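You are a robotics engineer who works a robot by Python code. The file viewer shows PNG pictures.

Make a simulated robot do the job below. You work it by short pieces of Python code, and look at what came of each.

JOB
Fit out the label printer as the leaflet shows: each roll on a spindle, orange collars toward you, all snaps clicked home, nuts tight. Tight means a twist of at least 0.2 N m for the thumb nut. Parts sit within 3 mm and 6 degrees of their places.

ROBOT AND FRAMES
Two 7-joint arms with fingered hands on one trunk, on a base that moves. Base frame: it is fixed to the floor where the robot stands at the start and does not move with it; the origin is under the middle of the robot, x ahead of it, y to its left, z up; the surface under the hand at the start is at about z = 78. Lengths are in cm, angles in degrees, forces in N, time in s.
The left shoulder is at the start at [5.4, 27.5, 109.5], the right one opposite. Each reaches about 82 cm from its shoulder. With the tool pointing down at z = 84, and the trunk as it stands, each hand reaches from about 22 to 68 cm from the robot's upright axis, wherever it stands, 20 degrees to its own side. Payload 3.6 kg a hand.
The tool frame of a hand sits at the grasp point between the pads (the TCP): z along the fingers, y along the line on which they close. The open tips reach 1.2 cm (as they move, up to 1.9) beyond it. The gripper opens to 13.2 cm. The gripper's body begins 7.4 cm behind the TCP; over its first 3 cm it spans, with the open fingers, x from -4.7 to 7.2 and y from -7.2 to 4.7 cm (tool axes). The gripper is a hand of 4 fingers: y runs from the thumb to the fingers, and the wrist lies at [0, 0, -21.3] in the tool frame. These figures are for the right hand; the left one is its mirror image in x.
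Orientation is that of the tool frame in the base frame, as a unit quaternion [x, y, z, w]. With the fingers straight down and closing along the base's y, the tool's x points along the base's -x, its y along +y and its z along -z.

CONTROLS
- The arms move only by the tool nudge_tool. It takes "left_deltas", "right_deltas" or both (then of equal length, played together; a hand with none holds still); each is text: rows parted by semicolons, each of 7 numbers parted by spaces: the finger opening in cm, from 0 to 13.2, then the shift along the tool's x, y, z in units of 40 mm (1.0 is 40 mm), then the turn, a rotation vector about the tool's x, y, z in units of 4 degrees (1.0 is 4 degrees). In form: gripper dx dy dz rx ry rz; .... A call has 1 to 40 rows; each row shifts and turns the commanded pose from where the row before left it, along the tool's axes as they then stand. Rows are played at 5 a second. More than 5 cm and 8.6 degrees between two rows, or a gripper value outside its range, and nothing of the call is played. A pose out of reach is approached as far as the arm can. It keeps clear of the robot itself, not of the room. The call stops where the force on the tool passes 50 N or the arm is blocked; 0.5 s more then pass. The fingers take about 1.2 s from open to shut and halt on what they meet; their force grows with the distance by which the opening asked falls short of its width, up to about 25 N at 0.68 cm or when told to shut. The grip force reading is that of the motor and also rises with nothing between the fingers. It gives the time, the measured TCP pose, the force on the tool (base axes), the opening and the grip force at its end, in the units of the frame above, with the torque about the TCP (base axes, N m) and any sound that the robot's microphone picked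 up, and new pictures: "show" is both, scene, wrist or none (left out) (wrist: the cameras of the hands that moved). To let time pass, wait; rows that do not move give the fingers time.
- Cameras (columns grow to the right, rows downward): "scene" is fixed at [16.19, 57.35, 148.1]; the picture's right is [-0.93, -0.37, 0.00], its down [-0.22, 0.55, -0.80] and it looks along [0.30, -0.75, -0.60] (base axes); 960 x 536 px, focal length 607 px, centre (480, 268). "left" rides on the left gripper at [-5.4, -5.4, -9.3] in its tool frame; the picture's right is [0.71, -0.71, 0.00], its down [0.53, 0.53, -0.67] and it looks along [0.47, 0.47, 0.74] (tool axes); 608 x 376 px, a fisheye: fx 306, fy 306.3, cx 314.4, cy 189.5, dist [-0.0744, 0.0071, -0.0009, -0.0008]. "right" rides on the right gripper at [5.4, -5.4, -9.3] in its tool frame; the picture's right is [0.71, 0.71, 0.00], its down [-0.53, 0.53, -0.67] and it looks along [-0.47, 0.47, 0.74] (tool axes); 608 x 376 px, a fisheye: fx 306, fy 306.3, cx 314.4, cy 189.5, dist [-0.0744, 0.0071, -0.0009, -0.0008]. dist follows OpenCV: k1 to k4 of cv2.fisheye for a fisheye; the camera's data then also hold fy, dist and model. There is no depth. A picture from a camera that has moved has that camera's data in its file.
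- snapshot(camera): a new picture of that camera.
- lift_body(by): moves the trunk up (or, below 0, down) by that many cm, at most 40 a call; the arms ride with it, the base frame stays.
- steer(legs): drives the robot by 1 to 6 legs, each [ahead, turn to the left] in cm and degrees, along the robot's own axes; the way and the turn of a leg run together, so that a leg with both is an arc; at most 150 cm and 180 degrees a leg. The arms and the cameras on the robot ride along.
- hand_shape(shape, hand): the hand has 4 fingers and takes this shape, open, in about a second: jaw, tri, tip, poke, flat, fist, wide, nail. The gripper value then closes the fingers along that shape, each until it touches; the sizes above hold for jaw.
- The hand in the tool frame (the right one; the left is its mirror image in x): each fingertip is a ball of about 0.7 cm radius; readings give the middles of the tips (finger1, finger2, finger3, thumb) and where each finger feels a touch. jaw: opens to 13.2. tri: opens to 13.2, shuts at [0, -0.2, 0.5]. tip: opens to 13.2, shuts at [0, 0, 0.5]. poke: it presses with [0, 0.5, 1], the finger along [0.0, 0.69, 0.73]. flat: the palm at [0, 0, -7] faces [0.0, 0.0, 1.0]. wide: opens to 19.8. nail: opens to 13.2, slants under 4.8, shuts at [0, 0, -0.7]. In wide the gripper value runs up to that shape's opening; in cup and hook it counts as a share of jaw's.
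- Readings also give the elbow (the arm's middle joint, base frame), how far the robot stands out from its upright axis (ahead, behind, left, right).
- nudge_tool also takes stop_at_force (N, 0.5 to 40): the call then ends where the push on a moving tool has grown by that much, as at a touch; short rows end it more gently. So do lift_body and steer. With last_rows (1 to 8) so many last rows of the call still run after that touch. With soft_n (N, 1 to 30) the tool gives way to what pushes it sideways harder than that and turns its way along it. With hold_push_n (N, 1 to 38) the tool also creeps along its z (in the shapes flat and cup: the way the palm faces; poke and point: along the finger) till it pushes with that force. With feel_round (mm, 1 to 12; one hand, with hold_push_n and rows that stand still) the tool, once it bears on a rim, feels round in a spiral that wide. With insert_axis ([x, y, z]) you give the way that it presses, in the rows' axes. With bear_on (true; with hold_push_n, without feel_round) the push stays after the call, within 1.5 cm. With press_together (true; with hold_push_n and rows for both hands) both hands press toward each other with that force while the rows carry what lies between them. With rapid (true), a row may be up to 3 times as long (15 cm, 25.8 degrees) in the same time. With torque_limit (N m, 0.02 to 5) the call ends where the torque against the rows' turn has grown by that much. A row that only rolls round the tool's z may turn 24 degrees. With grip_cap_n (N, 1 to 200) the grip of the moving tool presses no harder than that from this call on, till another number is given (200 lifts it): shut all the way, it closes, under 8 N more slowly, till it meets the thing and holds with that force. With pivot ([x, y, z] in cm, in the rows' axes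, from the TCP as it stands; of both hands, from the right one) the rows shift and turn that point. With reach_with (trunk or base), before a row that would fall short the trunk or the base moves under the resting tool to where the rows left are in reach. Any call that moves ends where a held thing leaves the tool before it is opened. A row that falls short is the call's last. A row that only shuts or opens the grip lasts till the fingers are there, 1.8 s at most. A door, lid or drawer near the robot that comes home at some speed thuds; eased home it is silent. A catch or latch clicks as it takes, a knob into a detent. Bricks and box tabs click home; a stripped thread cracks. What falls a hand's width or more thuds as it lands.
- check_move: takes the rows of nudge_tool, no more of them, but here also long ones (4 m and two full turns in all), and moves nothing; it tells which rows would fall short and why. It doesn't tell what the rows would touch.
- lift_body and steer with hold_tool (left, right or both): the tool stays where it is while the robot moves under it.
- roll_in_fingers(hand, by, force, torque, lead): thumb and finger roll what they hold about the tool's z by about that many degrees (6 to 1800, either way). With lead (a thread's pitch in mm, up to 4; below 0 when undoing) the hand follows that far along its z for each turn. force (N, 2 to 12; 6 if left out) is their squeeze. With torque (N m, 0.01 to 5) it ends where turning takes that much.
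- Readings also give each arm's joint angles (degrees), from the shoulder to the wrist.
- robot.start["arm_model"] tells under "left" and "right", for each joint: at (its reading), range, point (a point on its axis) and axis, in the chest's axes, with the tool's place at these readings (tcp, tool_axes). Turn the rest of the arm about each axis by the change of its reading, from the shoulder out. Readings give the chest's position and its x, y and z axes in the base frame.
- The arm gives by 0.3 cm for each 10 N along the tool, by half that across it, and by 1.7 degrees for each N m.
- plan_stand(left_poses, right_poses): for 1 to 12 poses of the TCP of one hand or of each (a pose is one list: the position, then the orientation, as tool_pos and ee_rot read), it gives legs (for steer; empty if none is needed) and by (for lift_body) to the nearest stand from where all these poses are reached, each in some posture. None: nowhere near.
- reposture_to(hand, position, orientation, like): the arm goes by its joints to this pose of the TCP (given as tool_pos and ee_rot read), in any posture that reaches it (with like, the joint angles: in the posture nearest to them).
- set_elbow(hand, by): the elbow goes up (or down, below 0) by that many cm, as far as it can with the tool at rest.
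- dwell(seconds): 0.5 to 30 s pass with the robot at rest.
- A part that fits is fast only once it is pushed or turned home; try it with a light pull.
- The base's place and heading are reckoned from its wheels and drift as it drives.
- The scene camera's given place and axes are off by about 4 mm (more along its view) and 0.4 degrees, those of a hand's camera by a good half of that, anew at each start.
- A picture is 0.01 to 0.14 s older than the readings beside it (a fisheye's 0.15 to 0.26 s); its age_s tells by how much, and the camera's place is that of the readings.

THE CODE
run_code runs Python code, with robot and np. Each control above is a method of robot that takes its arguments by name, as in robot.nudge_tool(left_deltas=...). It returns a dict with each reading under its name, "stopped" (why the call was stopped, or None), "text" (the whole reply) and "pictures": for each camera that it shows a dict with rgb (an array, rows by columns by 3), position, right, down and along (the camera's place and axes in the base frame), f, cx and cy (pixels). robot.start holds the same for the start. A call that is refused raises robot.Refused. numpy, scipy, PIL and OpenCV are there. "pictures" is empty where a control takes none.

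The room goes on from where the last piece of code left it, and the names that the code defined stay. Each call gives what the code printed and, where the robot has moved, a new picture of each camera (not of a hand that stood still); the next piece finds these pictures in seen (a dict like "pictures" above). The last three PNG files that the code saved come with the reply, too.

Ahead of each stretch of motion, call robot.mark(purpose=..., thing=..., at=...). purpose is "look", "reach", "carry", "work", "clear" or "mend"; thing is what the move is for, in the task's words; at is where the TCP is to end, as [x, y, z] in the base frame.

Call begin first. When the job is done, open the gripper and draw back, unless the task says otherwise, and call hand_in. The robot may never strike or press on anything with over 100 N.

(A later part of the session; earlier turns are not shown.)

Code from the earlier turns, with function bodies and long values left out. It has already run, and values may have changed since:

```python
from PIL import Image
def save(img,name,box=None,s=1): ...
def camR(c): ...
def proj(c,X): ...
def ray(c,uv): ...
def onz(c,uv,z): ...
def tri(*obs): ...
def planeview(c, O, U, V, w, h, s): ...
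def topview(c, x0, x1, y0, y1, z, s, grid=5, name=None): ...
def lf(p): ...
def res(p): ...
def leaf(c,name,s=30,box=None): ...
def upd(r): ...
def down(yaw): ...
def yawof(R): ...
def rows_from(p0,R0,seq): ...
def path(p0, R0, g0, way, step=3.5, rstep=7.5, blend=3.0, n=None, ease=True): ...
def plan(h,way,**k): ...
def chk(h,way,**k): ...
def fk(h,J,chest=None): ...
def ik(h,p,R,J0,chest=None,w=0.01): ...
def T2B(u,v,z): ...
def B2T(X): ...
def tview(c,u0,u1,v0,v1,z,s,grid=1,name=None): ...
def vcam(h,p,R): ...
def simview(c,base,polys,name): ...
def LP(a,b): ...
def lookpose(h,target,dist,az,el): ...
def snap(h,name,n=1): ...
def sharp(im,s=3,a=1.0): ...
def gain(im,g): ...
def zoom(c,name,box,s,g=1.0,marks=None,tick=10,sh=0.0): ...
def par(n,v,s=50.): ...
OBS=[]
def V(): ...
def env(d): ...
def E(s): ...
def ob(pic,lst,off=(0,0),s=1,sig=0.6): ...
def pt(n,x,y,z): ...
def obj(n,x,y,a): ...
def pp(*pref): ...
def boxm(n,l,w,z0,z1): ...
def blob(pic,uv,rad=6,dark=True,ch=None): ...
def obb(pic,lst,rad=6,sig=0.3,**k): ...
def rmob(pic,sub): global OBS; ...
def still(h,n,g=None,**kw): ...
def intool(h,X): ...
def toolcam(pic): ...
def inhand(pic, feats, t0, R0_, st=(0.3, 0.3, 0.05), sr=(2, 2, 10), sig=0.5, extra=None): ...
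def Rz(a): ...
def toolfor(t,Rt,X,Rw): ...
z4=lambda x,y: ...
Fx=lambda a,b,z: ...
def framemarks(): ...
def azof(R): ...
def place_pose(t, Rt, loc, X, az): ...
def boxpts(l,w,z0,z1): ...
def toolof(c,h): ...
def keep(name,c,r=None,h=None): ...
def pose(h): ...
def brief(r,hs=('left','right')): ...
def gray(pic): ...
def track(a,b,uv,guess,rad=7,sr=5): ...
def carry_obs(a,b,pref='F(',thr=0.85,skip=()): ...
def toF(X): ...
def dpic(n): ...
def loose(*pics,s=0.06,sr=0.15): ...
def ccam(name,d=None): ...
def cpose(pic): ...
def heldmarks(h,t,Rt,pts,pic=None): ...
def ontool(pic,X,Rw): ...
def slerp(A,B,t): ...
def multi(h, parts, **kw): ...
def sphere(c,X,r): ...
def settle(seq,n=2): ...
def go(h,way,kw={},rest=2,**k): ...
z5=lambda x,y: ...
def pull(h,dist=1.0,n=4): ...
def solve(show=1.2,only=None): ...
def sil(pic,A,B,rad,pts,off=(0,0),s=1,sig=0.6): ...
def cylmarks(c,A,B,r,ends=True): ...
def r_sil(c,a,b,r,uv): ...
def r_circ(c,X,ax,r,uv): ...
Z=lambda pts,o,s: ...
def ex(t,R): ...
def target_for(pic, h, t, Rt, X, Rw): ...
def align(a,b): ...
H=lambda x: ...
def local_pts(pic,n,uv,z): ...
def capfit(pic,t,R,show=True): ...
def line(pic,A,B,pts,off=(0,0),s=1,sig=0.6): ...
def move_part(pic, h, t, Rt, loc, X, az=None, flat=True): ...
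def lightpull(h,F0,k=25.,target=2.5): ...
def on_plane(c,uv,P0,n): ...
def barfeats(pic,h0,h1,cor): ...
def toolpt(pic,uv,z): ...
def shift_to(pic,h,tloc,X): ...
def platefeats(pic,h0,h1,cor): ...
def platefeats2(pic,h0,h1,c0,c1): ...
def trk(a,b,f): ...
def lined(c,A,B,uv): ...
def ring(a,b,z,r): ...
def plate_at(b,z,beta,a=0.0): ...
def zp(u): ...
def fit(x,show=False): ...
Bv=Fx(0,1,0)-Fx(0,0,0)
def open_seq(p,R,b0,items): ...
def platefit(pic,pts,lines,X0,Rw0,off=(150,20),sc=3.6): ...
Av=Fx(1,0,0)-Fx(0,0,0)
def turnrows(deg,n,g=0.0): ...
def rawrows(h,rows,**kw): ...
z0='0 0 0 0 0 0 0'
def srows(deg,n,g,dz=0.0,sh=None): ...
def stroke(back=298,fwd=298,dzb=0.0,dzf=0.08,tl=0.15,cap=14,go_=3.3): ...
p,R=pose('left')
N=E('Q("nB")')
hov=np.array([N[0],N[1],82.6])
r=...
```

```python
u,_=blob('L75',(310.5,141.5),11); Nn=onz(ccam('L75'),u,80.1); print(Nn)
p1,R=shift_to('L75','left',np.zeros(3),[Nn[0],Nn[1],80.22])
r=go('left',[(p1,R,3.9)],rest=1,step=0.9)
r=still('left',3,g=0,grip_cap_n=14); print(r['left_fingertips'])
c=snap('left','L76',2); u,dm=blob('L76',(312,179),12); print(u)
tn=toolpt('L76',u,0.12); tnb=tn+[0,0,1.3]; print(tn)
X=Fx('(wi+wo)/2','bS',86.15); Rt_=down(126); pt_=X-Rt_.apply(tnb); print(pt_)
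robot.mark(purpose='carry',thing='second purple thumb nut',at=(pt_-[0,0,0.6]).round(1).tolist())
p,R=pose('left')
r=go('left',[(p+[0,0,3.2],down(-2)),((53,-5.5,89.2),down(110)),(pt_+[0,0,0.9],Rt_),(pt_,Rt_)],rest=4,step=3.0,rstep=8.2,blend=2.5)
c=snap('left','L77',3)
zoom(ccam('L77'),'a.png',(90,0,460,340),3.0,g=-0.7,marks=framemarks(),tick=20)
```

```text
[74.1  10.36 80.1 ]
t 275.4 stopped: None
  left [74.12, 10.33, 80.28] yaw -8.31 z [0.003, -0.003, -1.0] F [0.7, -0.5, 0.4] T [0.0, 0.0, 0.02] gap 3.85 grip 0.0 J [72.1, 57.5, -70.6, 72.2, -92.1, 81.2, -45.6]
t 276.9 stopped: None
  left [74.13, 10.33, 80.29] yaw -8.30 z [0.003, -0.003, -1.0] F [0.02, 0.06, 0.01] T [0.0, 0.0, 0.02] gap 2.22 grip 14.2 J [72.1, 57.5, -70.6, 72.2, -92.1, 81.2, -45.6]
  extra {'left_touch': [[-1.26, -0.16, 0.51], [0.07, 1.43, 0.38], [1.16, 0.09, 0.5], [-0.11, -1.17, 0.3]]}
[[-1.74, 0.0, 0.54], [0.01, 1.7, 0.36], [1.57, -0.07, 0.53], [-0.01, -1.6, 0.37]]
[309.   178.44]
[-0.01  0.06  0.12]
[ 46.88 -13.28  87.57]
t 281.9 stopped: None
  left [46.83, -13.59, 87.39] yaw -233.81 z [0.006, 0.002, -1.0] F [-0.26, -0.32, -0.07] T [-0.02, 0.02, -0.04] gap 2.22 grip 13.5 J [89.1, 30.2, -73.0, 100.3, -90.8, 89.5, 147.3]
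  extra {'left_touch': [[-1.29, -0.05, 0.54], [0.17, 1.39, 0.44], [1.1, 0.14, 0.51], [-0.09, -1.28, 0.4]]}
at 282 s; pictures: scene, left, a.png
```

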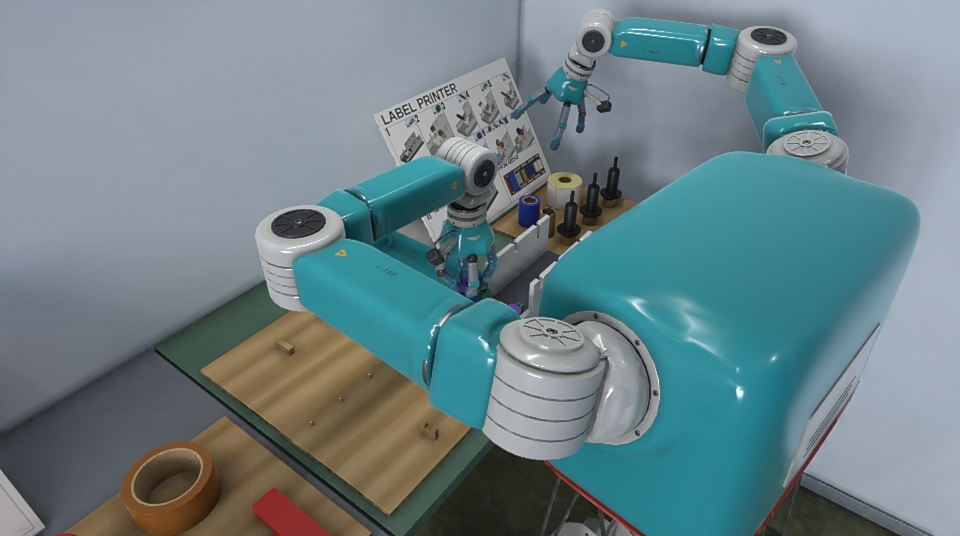

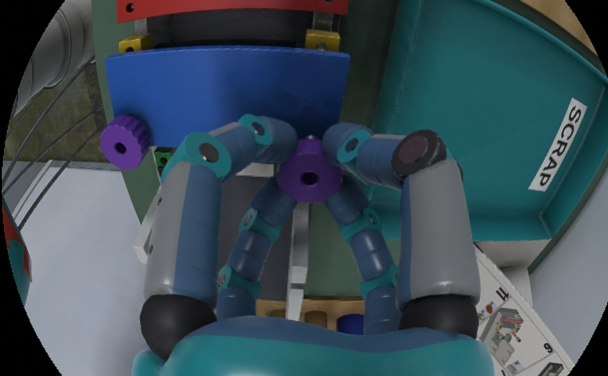

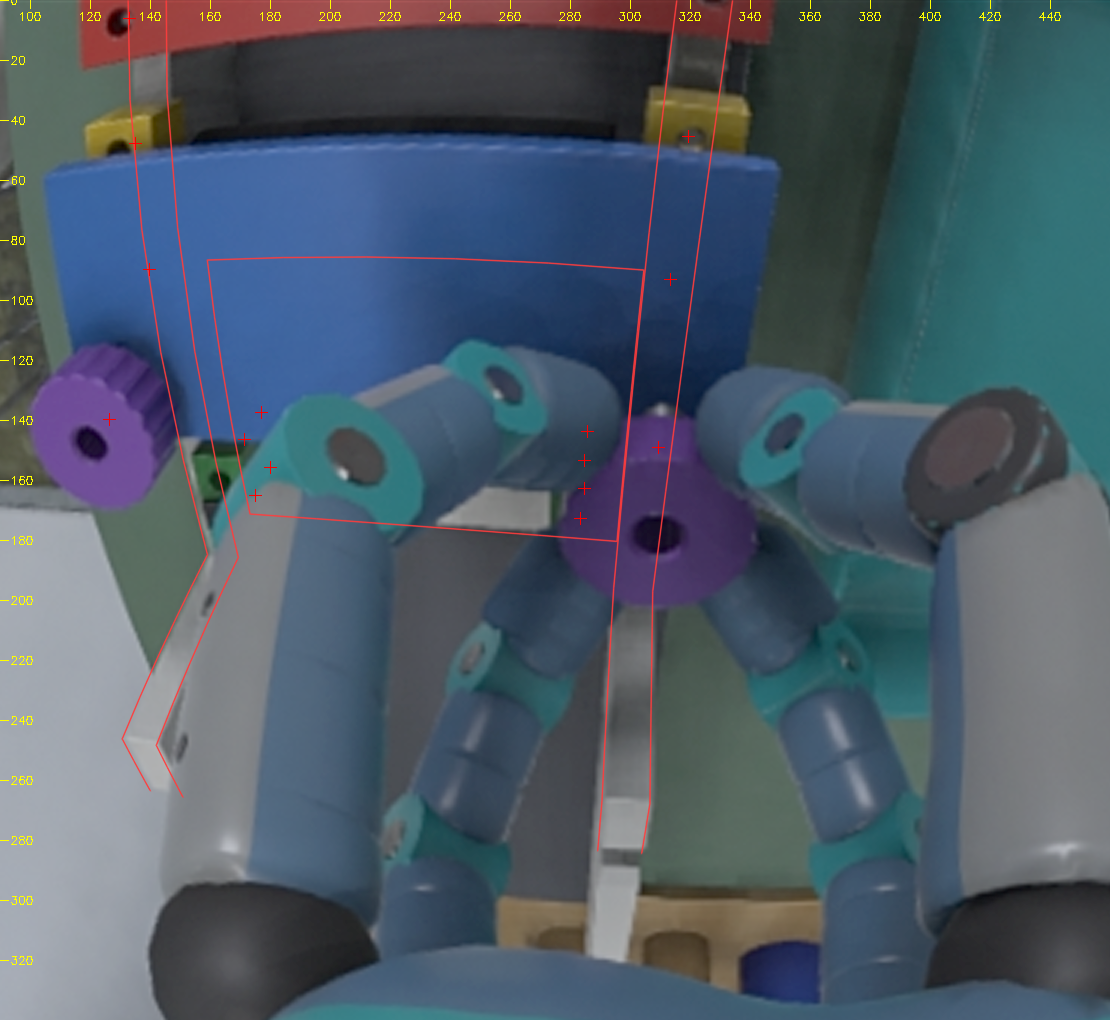

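```python
c=ccam('L77')
A=zoom(c,None,(100,0,170,70),7,g=-0.7,tick=10); B=zoom(c,None,(290,0,360,70),7,g=-0.7,tick=10)
C_=zoom(c,None,(110,210,180,280),7,g=-0.9,tick=10); D=zoom(c,None,(265,255,335,325),7,g=-0.9,tick=10)
Image.fromarray(np.vstack([np.hstack([A,B]),np.hstack([C_,D])])).save('a.png')
zoom(c,'b.png',(90,100,180,190),9,g=-0.7,tick=10)
```

```text
at 282 s; pictures: a.png, b.png
```

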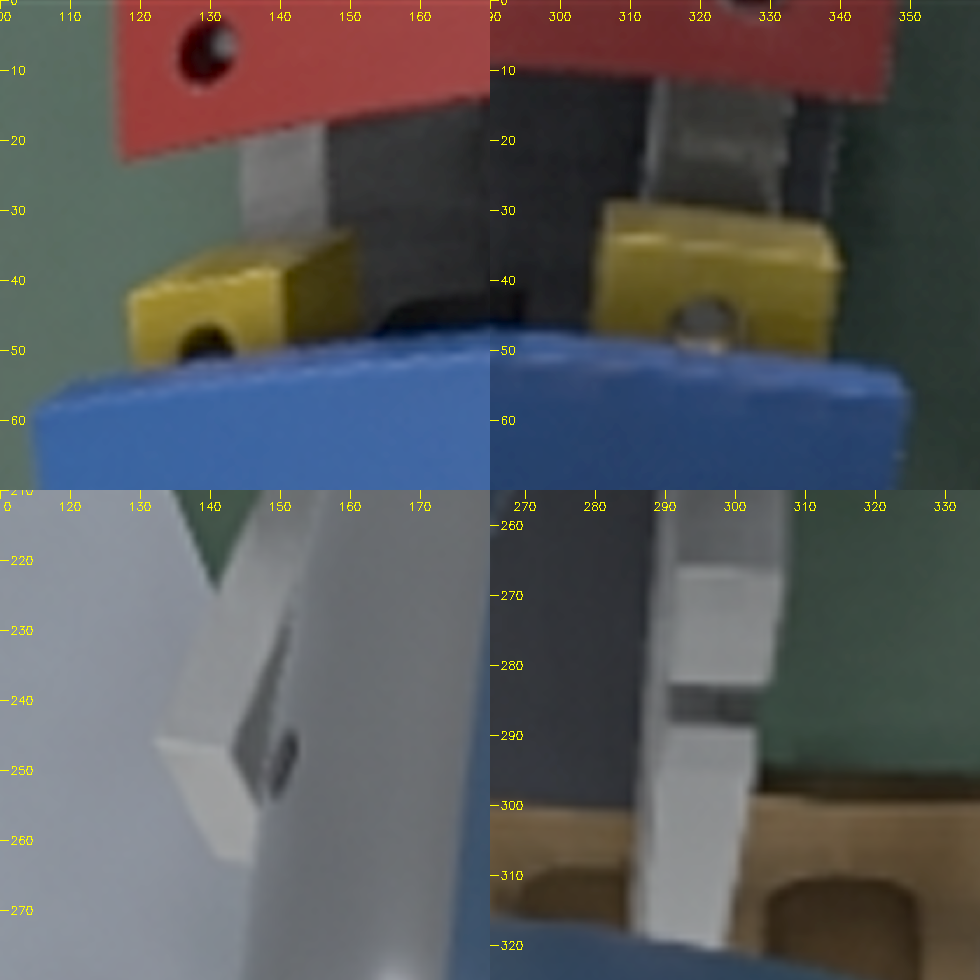

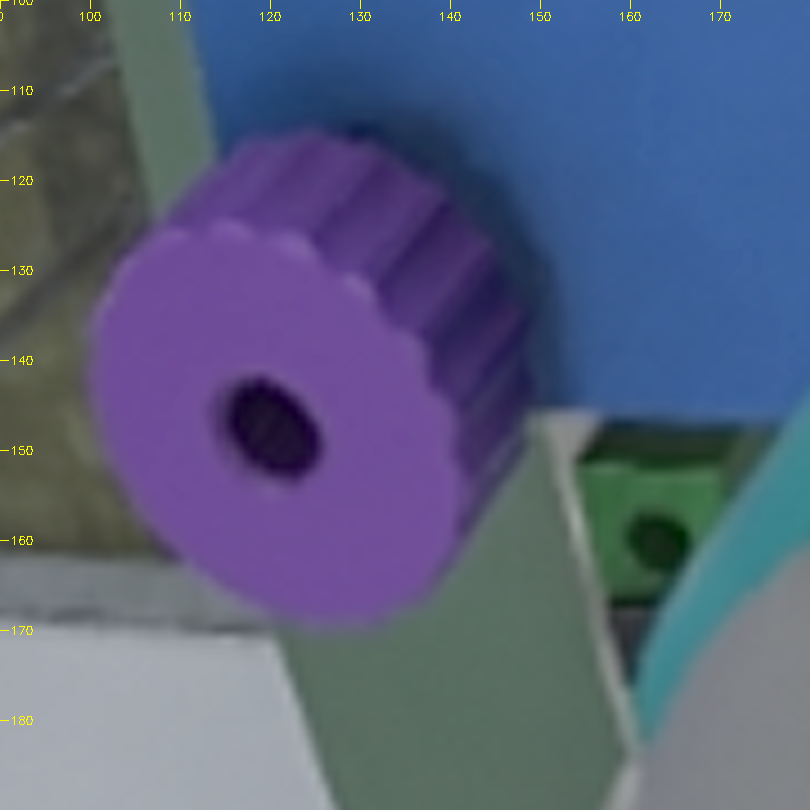

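```python
loose('L77',s=0.1); par('zN',86.4,0.5)
ob('L77',[('F(-(wi+wo)/2,bR,zl+rh+0.03)',(207,52)),('F(-(wi+wo)/2-yw,(bY0+bY1)/2+yl,zl+yh+yAz)',(128,293)),('F(-(wi+wo)/2+yw,(bY0+bY1)/2+yl,zl+yh+yAz)',(281,268))],off=(100,0),s=7)
ob('L77',[('F((wi+wo)/2-yw,(bY0+bY1)/2+yl,zl+yh+yBz)',(602,236)),('F((wi+wo)/2+yw,(bY0+bY1)/2+yl,zl+yh+yBz)',(841,262))],off=(220,0),s=7)
ob('L77',[('F(-wo,bT,zt)',(153,739)),('F(-wi,bT,zt)',(230,749))],off=(110,140),s=7)
ob('L77',[('F(wi,bT,zt)',(676,565)),('F(wo,bT,zt)',(783,569)),('F(wi,bs1+sw+ch,zt)',(668,683)),('F(wo,bs1+sw+ch,zt)',(771,686))],off=(195,185),s=7)
ob('L77',[('F(-(wi+wo)/2,bS,zN)',(271,428)),('F(gBa,gBb+gb,zd+gh+gBz)',(660,543))],off=(90,100),s=9)
solve(only=['L77_','zN'],show=3); pp('L77_','zN'); print([(proj(ccam('L77'),E(o[1]))-o[2]).round(1).tolist() for o in OBS if o[0]=='L77'])
u,dm=blob('L77',(309,178),12); print(u)
tn=toolpt('L77',u,0.14); tnb=tn+[0,0,1.3]; print(tn)
p,R=cpose('L77'); print(toF(p+R.apply(tnb)))
p1,R=shift_to('L77','left',tnb,Fx('(wi+wo)/2','bS',85.95))
r=go('left',[(p1,R)],rest=2,n=1,ease=False)
c=snap('left','L78',2); loose('L78',s=0.1); carry_obs('L77','L78'); solve(only=['L78_'],show=9)
p,R=cpose('L78'); e_=toF(p+R.apply(tnb)); print(e_)
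if np.hypot(e_[0]-4.54,e_[1]-2.99)<0.1:
    robot.mark(purpose='work',thing='second purple thumb nut',at=[46.85,-13.3,86.6])
    r=still('left',6,hold_push_n=3,soft_n=2)
    c=snap('left','L79',2); loose('L79',s=0.1); carry_obs('L78','L79'); solve(only=['L79_'],show=9)
    p,R=cpose('L79'); print(toF(p+R.apply(tnb)),toF(p), blob('L79',(309,178),12))
```

```text
rms 0.42 n 721
L77_dx=-0.06±0.01; L77_wx=-0.05±0.12; L77_dy=-0.01±0.02; L77_wy=0.01±0.13; L77_dz=0.05±0.02; L77_wz=-0.03±0.08; zN=86.44±0.04
[[0.2, -0.7], [-0.3, -0.0], [0.3, -0.2], [-0.5, 0.1], [-0.4, 0.1], [-0.3, -0.2], [0.1, 0.5], [0.1, 0.0], [0.8, 0.5], [-0.2, -0.3], [-0.3, 0.1], [0.3, 0.2], [0.3, -0.1]]
[309.14 177.87]
[-0.02  0.04  0.14]
[ 4.53  2.67 86.  ]
t 282.8 stopped: None
  left [46.9, -13.29, 87.35] yaw -233.92 z [0.005, 0.001, -1.0] F [-0.26, -0.07, -0.32] T [-0.01, 0.02, 0.0] gap 2.22 grip 14.1 J [88.9, 30.9, -73.0, 100.9, -90.8, 89.5, 147.2]
  extra {'left_touch': [[-1.28, 0.0, 0.5], [0.09, 1.32, 0.44], [1.23, 0.2, 0.43], [-0.09, -1.2, 0.39]]}
tracked 12
rms 0.43 n 733
[ 4.63  3.07 85.88]
at 283 s; pictures: scene, left
```

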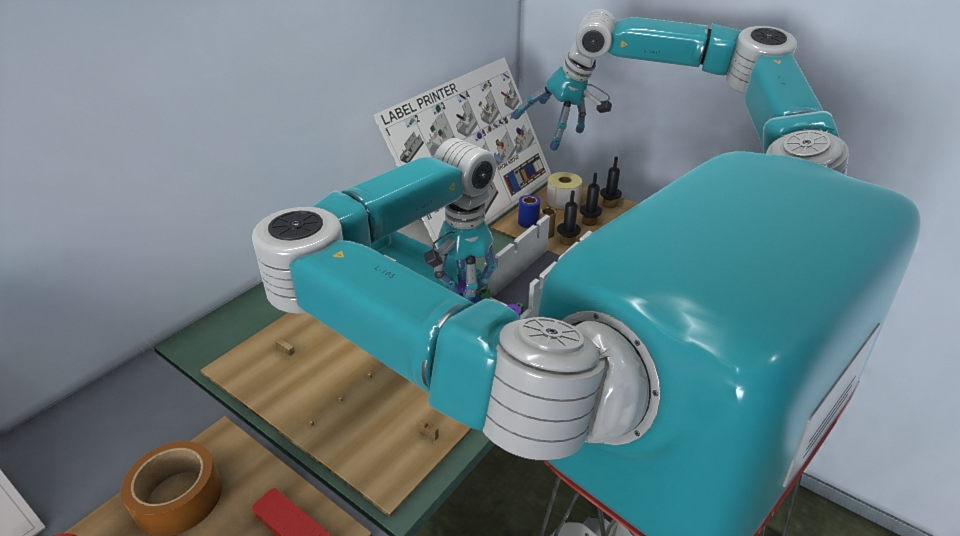

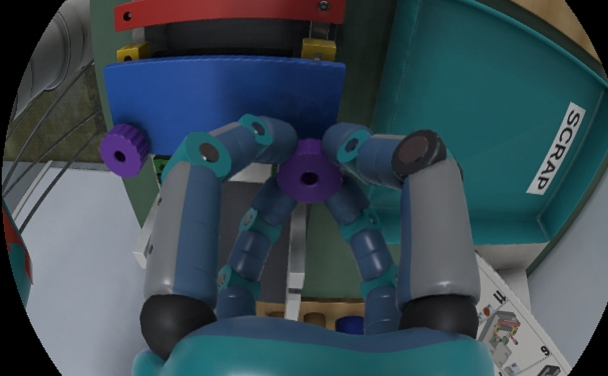

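```python
p,R=pose('left')
robot.mark(purpose='work',thing='second purple thumb nut',at=[46.85,-13.3,86.6])
r=go('left',[(p-0.07*Av-0.06*Bv+[0,0,-0.05],R)],rest=0,n=1,ease=False)
r=still('left',6,hold_push_n=3,soft_n=2)
c=snap('left','L79',2); loose('L79',s=0.1); carry_obs('L78','L79'); solve(only=['L79_'],show=9)
p,R=cpose('L79'); print(toF(p+R.apply(tnb)),toF(p), blob('L79',(309,178),12))
```

```text
t 283.5 stopped: None
  left [46.92, -13.2, 87.37] yaw -233.86 z [0.005, 0.002, -1.0] F [-1.0, 0.0, 0.5] T [0.04, 0.01, 0.02] gap 2.22 grip 13.8 J [88.9, 30.7, -73.1, 100.9, -90.9, 89.4, 147.3]
  extra {'left_touch': [[-1.26, -0.01, 0.53], [0.1, 1.26, 0.34], [1.18, 0.07, 0.55], [-0.05, -1.25, 0.46]]}
t 284.8 stopped: None
  left [46.91, -13.35, 86.97] yaw -233.88 z [0.006, -0.0, -1.0] F [0.2, -0.26, 0.84] T [-0.03, -0.01, -0.02] gap 2.22 grip 14.3 J [88.6, 30.5, -73.4, 100.8, -91.4, 89.1, 147.4]
  extra {'left_touch': [[-1.28, -0.04, 0.37], [0.15, 1.27, 0.42], [1.19, 0.14, 0.48], [-0.14, -1.23, 0.39]]}
tracked 12
rms 0.43 n 745
[ 4.55  2.96 85.47] [ 4.58  2.98 86.92] (array([309.35, 178.23]), np.float64(14.627883614719197))
at 285 s; pictures: scene, left
```

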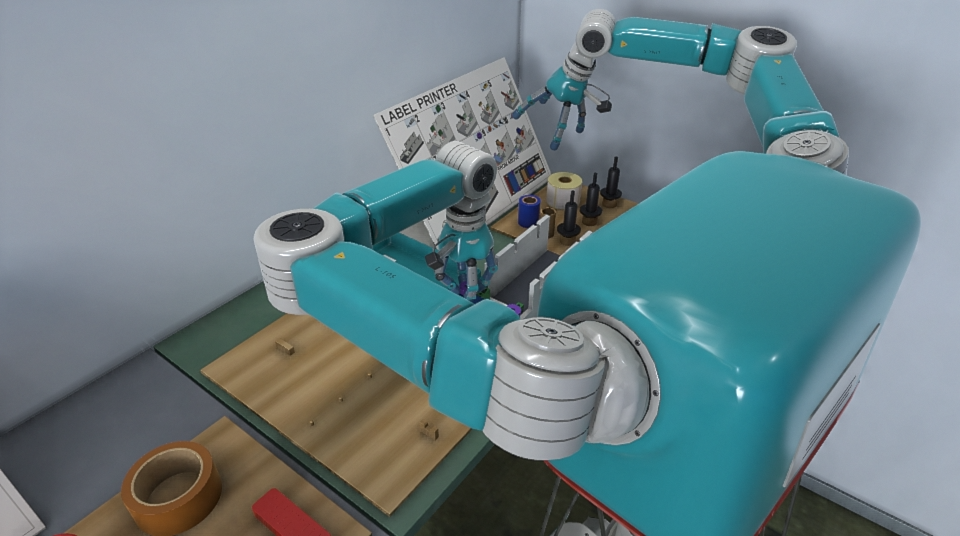

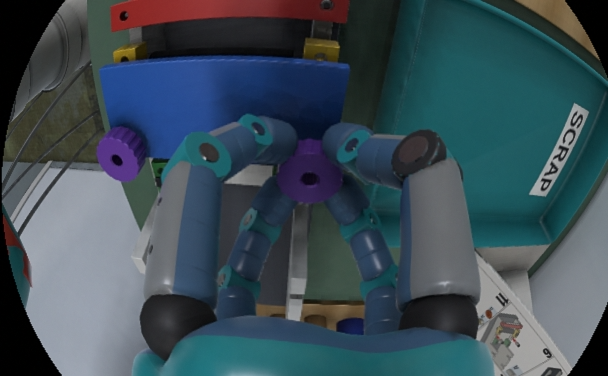

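```python
r=rawrows('left',[z0]*2+srows(298,15,0)+[z0]*2,hold_push_n=3,torque_limit=0.15)
F0=r['left_mean force'][2]
r=rawrows('left',[f'0 0 0 {-(F0+2.2)/25/4/2:.4f} 0 0 0']*2+[z0]*3)
```

```text
t 288.9 stopped: None
  left [46.86, -13.32, 86.8] yaw -171.67 z [-0.002, -0.002, -1.0] F [-0.42, -1.95, 3.21] T [0.03, 0.02, 0.03] gap 2.22 grip 13.9 J [89.3, 31.0, -74.5, 100.8, -90.5, 87.7, -150.7]
  extra {'left_touch': [[-1.29, -0.1, 0.38], [0.1, 1.33, 0.39], [1.2, 0.06, 0.5], [-0.09, -1.19, 0.46]]}
t 290.0 stopped: None
  left [46.85, -13.32, 86.85] yaw -171.63 z [-0.003, -0.001, -1.0] F [1.23, -1.3, -0.58] T [0.0, -0.01, 0.05] gap 2.22 grip 14.2 J [89.4, 30.9, -74.5, 100.9, -90.4, 87.8, -150.6]
  extra {'left_touch': [[-1.32, -0.12, 0.39], [0.02, 1.26, 0.34], [1.28, 0.19, 0.49], [-0.05, -1.16, 0.42]]}
at 290 s; pictures: scene, left
```

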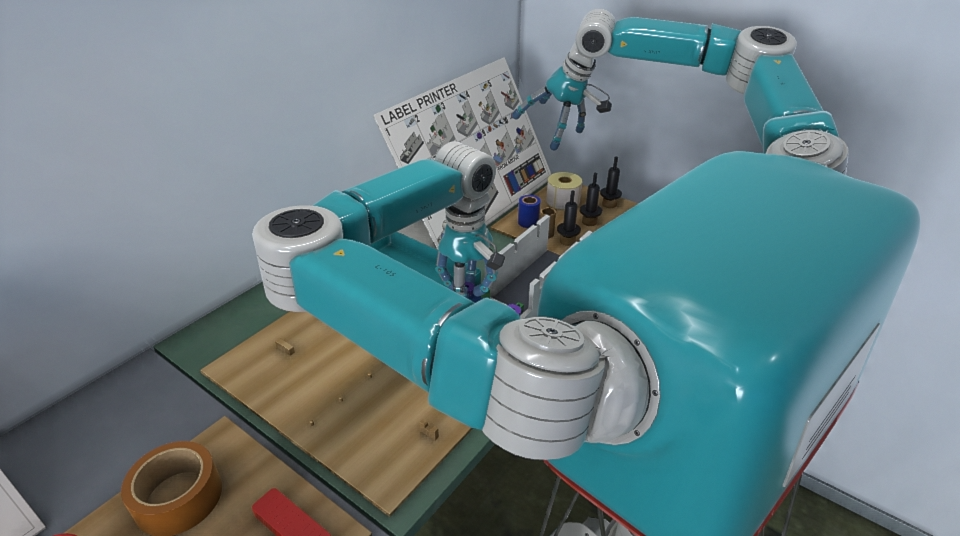

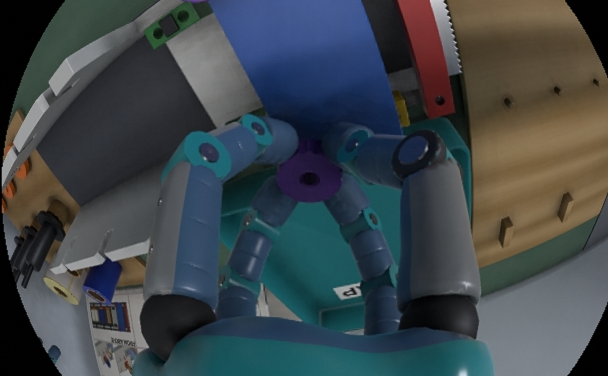

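```python
for i in range(5):
    r=stroke(dzb=(0.14 if i==0 else -0.03),dzf=0.06,cap=16)
    c=snap('left',f'L80_{i}',1); print('nut px',blob(f'L80_{i}',(310,179),12))
    if r['stopped'] or 'heard' in r or abs(r['left_ft_torque'][2])>0.08: break
```

```text
t 294.0 stopped: None
  left [46.78, -13.37, 86.88] yaw -233.81 z [0.001, 0.003, -1.0] F [-0.5, -0.3, 0.3] T [-0.01, -0.01, 0.02] gap 3.29 grip 0.1 J [87.7, 30.4, -72.6, 100.7, -91.8, 89.8, 147.1]
t 298.1 stopped: None
  left [46.66, -13.19, 86.69] yaw -172.08 z [-0.002, 0.004, -1.0] F [-2.6, 0.5, -0.6] T [0.0, 0.03, 0.02] gap 2.11 grip 15.8 J [89.2, 30.7, -74.6, 100.9, -90.5, 87.9, -150.8]
  extra {'left_touch': [[-1.16, 0.05, 0.48], [0.12, 1.43, 0.48], [1.38, -0.07, 0.51], [0.11, -1.18, 0.58]]}
nut px (array([311.53, 182.95]), np.float64(14.996786938254937))
t 302.1 stopped: None
  left [46.87, -13.31, 86.87] yaw -233.64 z [0.001, 0.004, -1.0] F [-0.5, -0.9, -0.9] T [-0.03, 0.0, 0.0] gap 3.4 grip 0.2 J [88.0, 30.4, -73.0, 100.6, -91.5, 89.4, 147.2]
t 306.2 stopped: None
  left [46.82, -13.34, 86.7] yaw -172.00 z [0.002, 0.004, -1.0] F [-2.9, 0.9, -0.6] T [-0.02, 0.02, 0.02] gap 2.16 grip 15.8 J [89.3, 30.6, -74.7, 100.6, -90.6, 87.9, -150.8]
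  extra {'left_touch': [[-1.24, 0.0, 0.47], [-0.11, 1.26, 0.48], [1.24, -0.07, 0.56], [0.05, -1.15, 0.41]]}
nut px (array([309.85, 178.87]), np.float64(15.398230334742772))
t 310.3 stopped: None
  left [46.87, -13.32, 86.74] yaw -233.72 z [0.002, 0.004, -1.0] F [-1.0, 0.1, -0.3] T [-0.02, 0.02, 0.01] gap 3.2 grip 0.0 J [88.0, 30.4, -73.1, 100.6, -91.5, 89.4, 147.3]
t 314.6 stopped: None
  left [46.85, -13.21, 86.77] yaw -171.98 z [-0.001, 0.004, -1.0] F [-1.5, -1.8, -0.1] T [-0.01, -0.04, -0.02] gap 2.13 grip 16.2 J [89.2, 30.8, -74.7, 100.8, -90.6, 87.8, -150.9]
  extra {'left_touch': [[-1.34, 0.04, 0.53], [0.05, 1.33, 0.53], [1.27, 0.0, 0.55], [0.02, -1.09, 0.35]]}
nut px (array([308.13, 178.28]), np.float64(14.823627247141983))
t 318.9 stopped: None
  left [46.92, -13.28, 86.75] yaw -233.42 z [-0.001, 0.003, -1.0] F [-0.3, -0.1, -0.3] T [-0.02, -0.02, -0.01] gap 3.31 grip 0.1 J [88.7, 30.6, -73.1, 100.6, -91.0, 89.2, 147.5]
t 322.9 stopped: None
  left [46.94, -13.34, 86.69] yaw -171.79 z [-0.0, 0.0, -1.0] F [-2.2, 0.2, 0.2] T [0.02, 0.02, 0.13] gap 1.96 grip 16.3 J [89.3, 30.9, -74.2, 100.9, -90.5, 88.2, -150.5]
  extra {'left_touch': [[-1.3, -0.05, 0.5], [0.0, 1.38, 0.49], [1.33, 0.1, 0.49], [-0.09, -1.19, 0.51]]}
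nut px (array([309.41, 176.53]), np.float64(15.040353246559091))
at 323 s; pictures: scene
```

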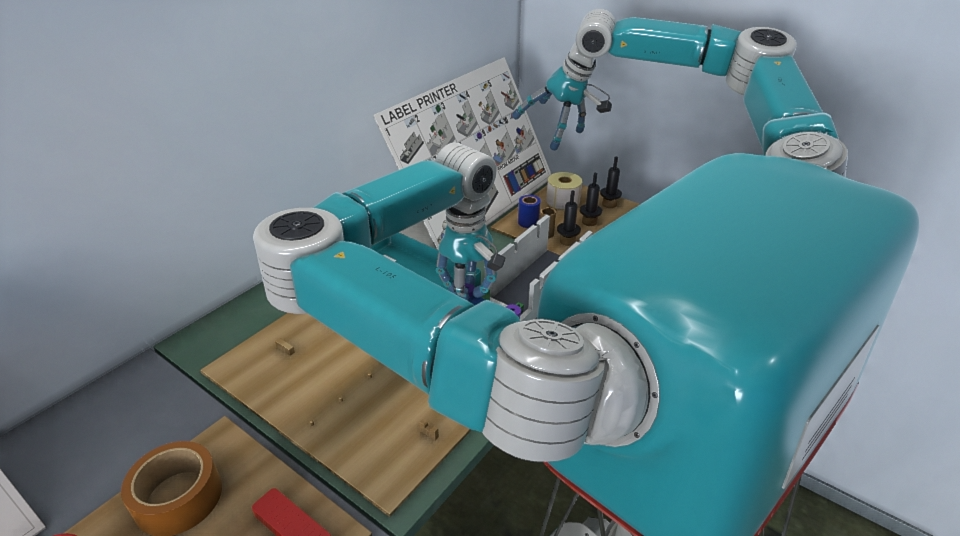

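```python
for i in range(2):
    r=rawrows('left',[z0]+srows(9,3,0)+[z0]*3,grip_cap_n=200,torque_limit=0.4)
    if r['stopped'] or 'heard' in r or r['left_ft_torque'][2]>0.32: break
c=snap('left','L81',2)
```

```text
t 324.4 stopped: None
  left [46.79, -13.24, 86.67] yaw -180.48 z [0.001, 0.002, -1.0] F [-1.41, 2.42, 0.01] T [-0.09, 0.05, 0.11] gap 2.06 grip 25.1 J [89.4, 30.9, -74.2, 101.0, -90.5, 88.2, -159.2]
  extra {'left_touch': [[-1.31, -0.02, 0.49], [0.01, 1.42, 0.53], [1.27, 0.09, 0.42], [0.05, -1.11, 0.4]]}
t 326.3 stopped: None
  left [46.99, -13.24, 86.59] yaw -189.26 z [-0.002, 0.001, -1.0] F [-0.55, 2.31, -0.14] T [-0.05, 0.04, 0.15] gap 2.05 grip 25.2 J [89.3, 30.9, -74.2, 100.9, -90.4, 88.2, -168.2]
  extra {'left_touch': [[-1.36, 0.03, 0.52], [0.0, 1.4, 0.52], [1.25, 0.09, 0.56], [-0.01, -1.1, 0.44]]}
at 326 s; pictures: scene, left
```

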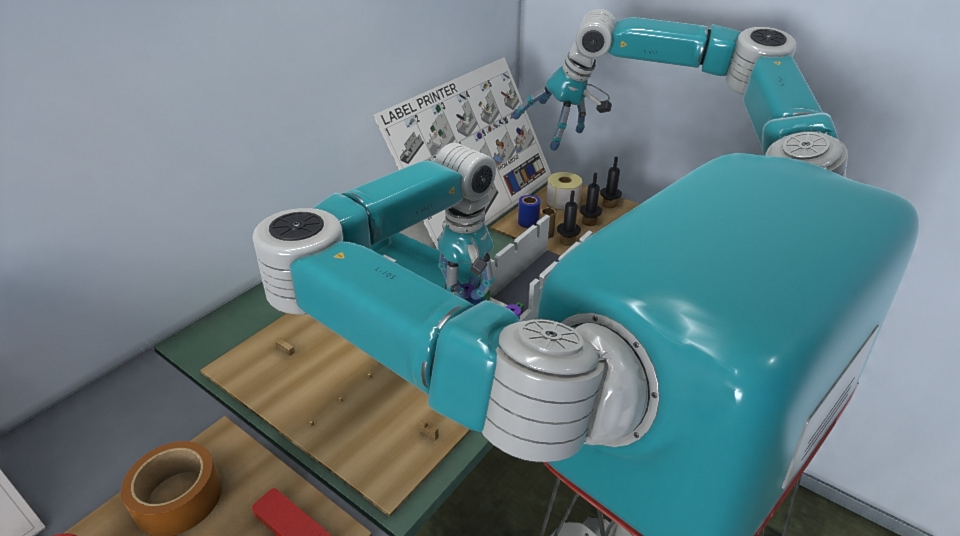

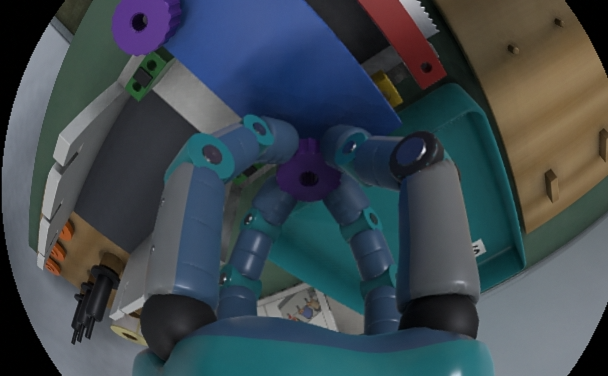

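```python
r=rawrows('left',['3.3 0 0 0 0 0 0']+srows(-135,7,3.3,0.0))
r=rawrows('left',[z0]+srows(15,4,0)+[z0]*3,grip_cap_n=200,torque_limit=0.4)
for i in range(6):
    if r['stopped'] or 'heard' in r or r['left_ft_torque'][2]>0.33: break
    r=rawrows('left',srows(12 if r['left_ft_torque'][2]<0.26 else 8,3,0)+[z0]*3,torque_limit=0.4)
c=snap('left','L82',2)
```

```text
t 329.2 stopped: None
  left [46.92, -13.2, 86.81] yaw -54.71 z [0.003, 0.003, -1.0] F [0.5, -0.4, 0.0] T [0.03, -0.01, 0.03] gap 3.29 grip 0.0 J [88.8, 30.5, -74.3, 100.5, -91.0, 88.3, -33.6]
t 332.3 stopped: None
  left [46.95, -13.19, 86.79] yaw -69.37 z [0.003, 0.003, -1.0] F [1.35, -0.9, -0.19] T [-0.03, -0.03, 0.21] gap 2.24 grip 24.8 J [88.8, 30.5, -74.4, 100.6, -91.1, 88.2, -48.1]
  extra {'left_touch': [[-1.34, -0.01, 0.54], [-0.13, 1.33, 0.48], [1.29, -0.07, 0.32], [0.13, -1.28, 0.43]]}
t 333.6 stopped: None
  left [46.86, -13.25, 86.82] yaw -81.24 z [0.001, -0.0, -1.0] F [-1.32, -2.12, 0.23] T [-0.03, -0.02, 0.24] gap 2.24 grip 25.1 J [88.8, 30.6, -74.4, 100.6, -91.0, 88.0, -60.1]
  extra {'left_touch': [[-1.32, -0.01, 0.53], [-0.09, 1.24, 0.51], [1.18, -0.07, 0.4], [0.08, -1.3, 0.4]]}
t 334.9 stopped: None
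  left [46.8, -13.29, 86.63] yaw -93.19 z [-0.002, 0.001, -1.0] F [-1.34, -1.88, -0.08] T [-0.02, -0.03, 0.36] gap 2.24 grip 24.8 J [88.8, 30.6, -74.4, 100.6, -90.9, 87.9, -72.2]
  extra {'left_touch': [[-1.27, 0.01, 0.51], [-0.13, 1.36, 0.53], [1.2, 0.01, 0.48], [0.16, -1.42, 0.4]]}
at 335 s; pictures: scene, left
```

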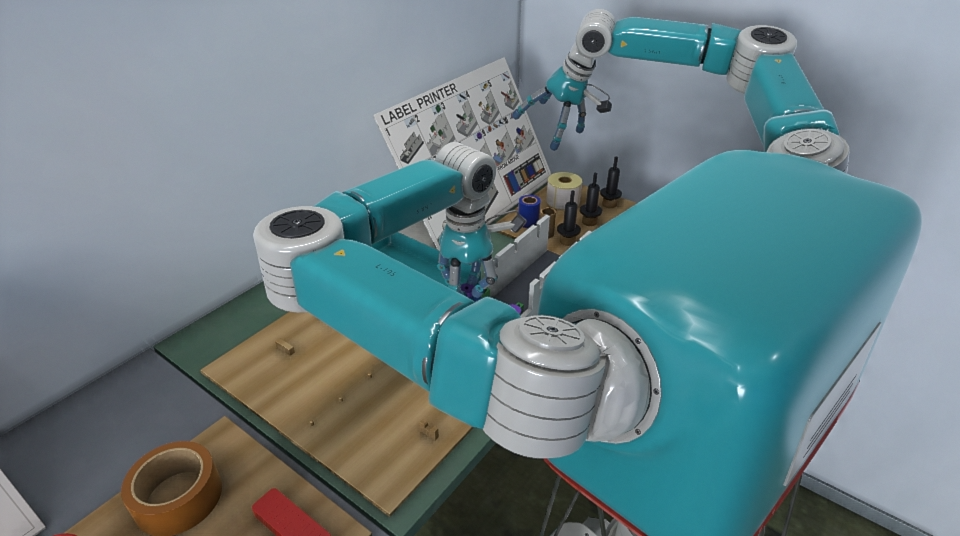

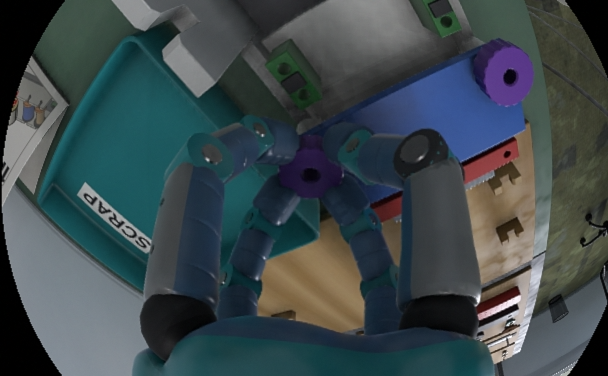

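```python
cs=snap('scene','S9',6)
zoom(ccam('S9'),'a.png',(505,140,645,260),8,g=-0.8,tick=10)
cr=snap('right','R3',3)
A=zoom(ccam('R0'),None,(0,0,608,376),1.6,tick=50); B=zoom(ccam('R1'),None,(0,0,608,376),1.6,tick=50)
Image.fromarray(np.vstack([A,B])).save('b.png')
zoom(ccam('R3'),'c.png',(0,0,608,376),2,tick=50)
```

```text
at 335 s; pictures: a.png, b.png, c.png
```

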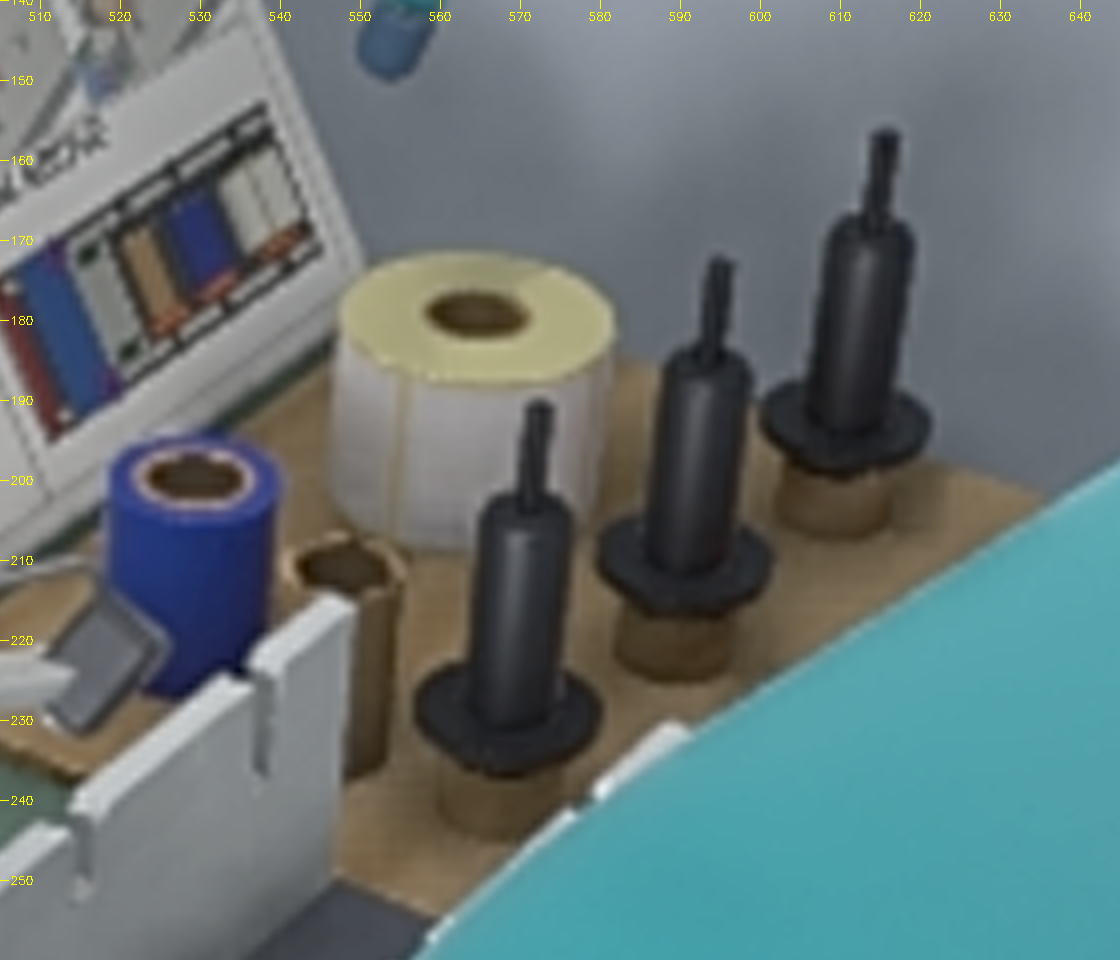

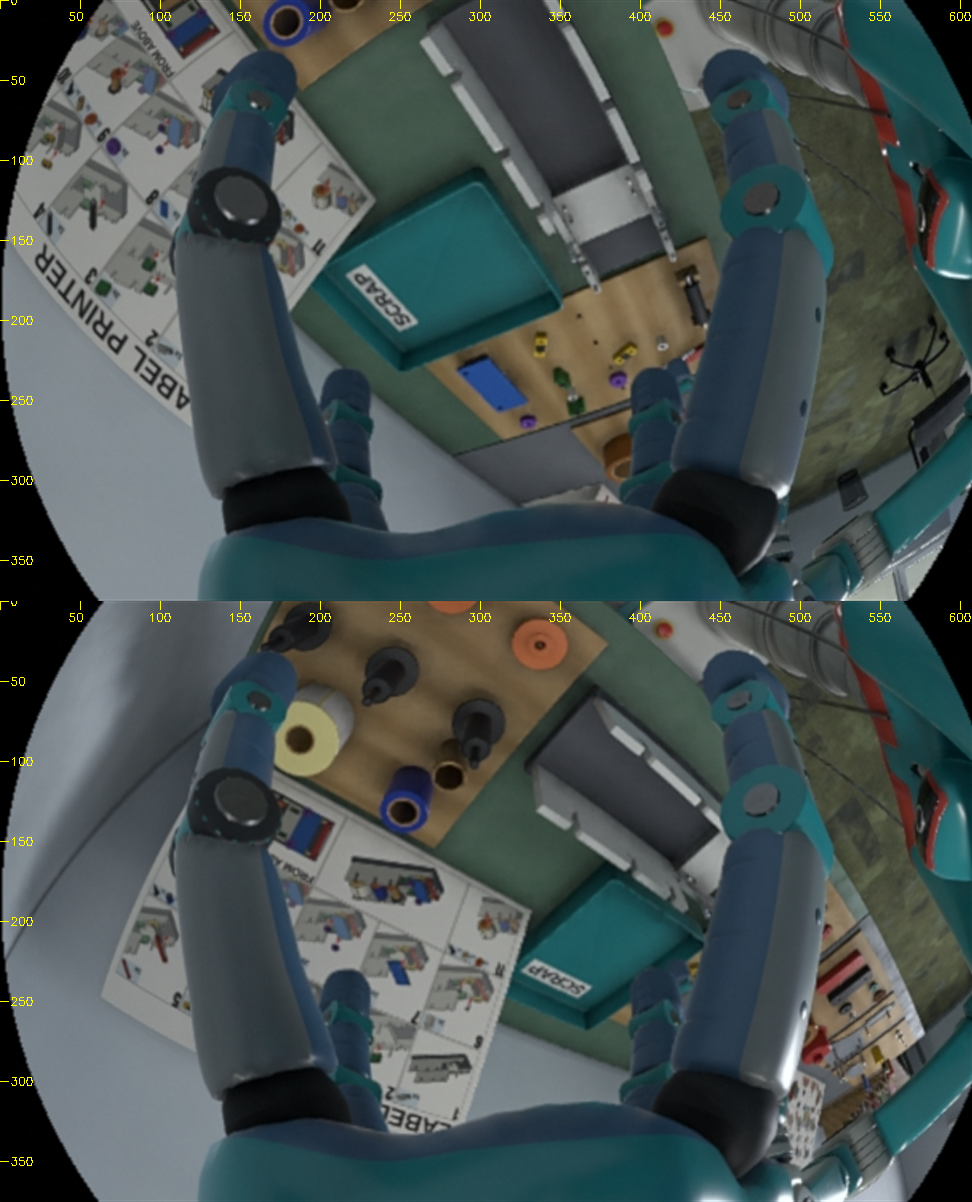

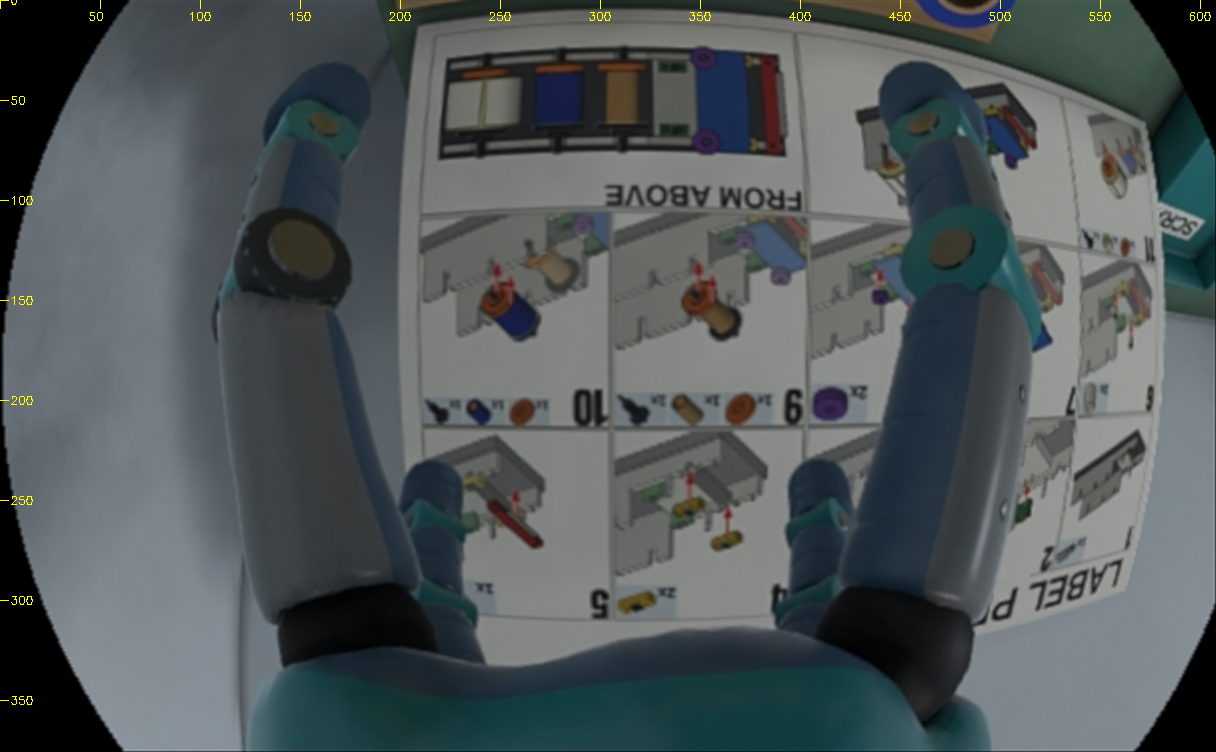

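```python
zoom(ccam('R1'),'a.png',(150,0,390,160),5,g=-0.7,tick=10)
im=zoom(ccam('R3'),None,(210,15,400,90),6,g=-0.7,tick=0); im2=zoom(ccam('R3'),None,(210,125,400,215),6,g=-0.7,tick=0)
Image.fromarray(np.vstack([im,im2])[::-1,::-1]).save('b.png')
A=zoom(ccam('L81'),None,(30,200,170,350),4,g=-0.6,tick=20); B=zoom(ccam('L45'),None,(540,170,608,230),8,g=-0.8,tick=10)
H=max(A.shape[0],B.shape[0]); pad=lambda a: np.vstack([a,np.zeros((H-a.shape[0],a.shape[1],3),np.uint8)])
Image.fromarray(np.hstack([pad(A),pad(B)])).save('c.png')
```

```text
at 335 s; pictures: a.png, b.png, c.png
```

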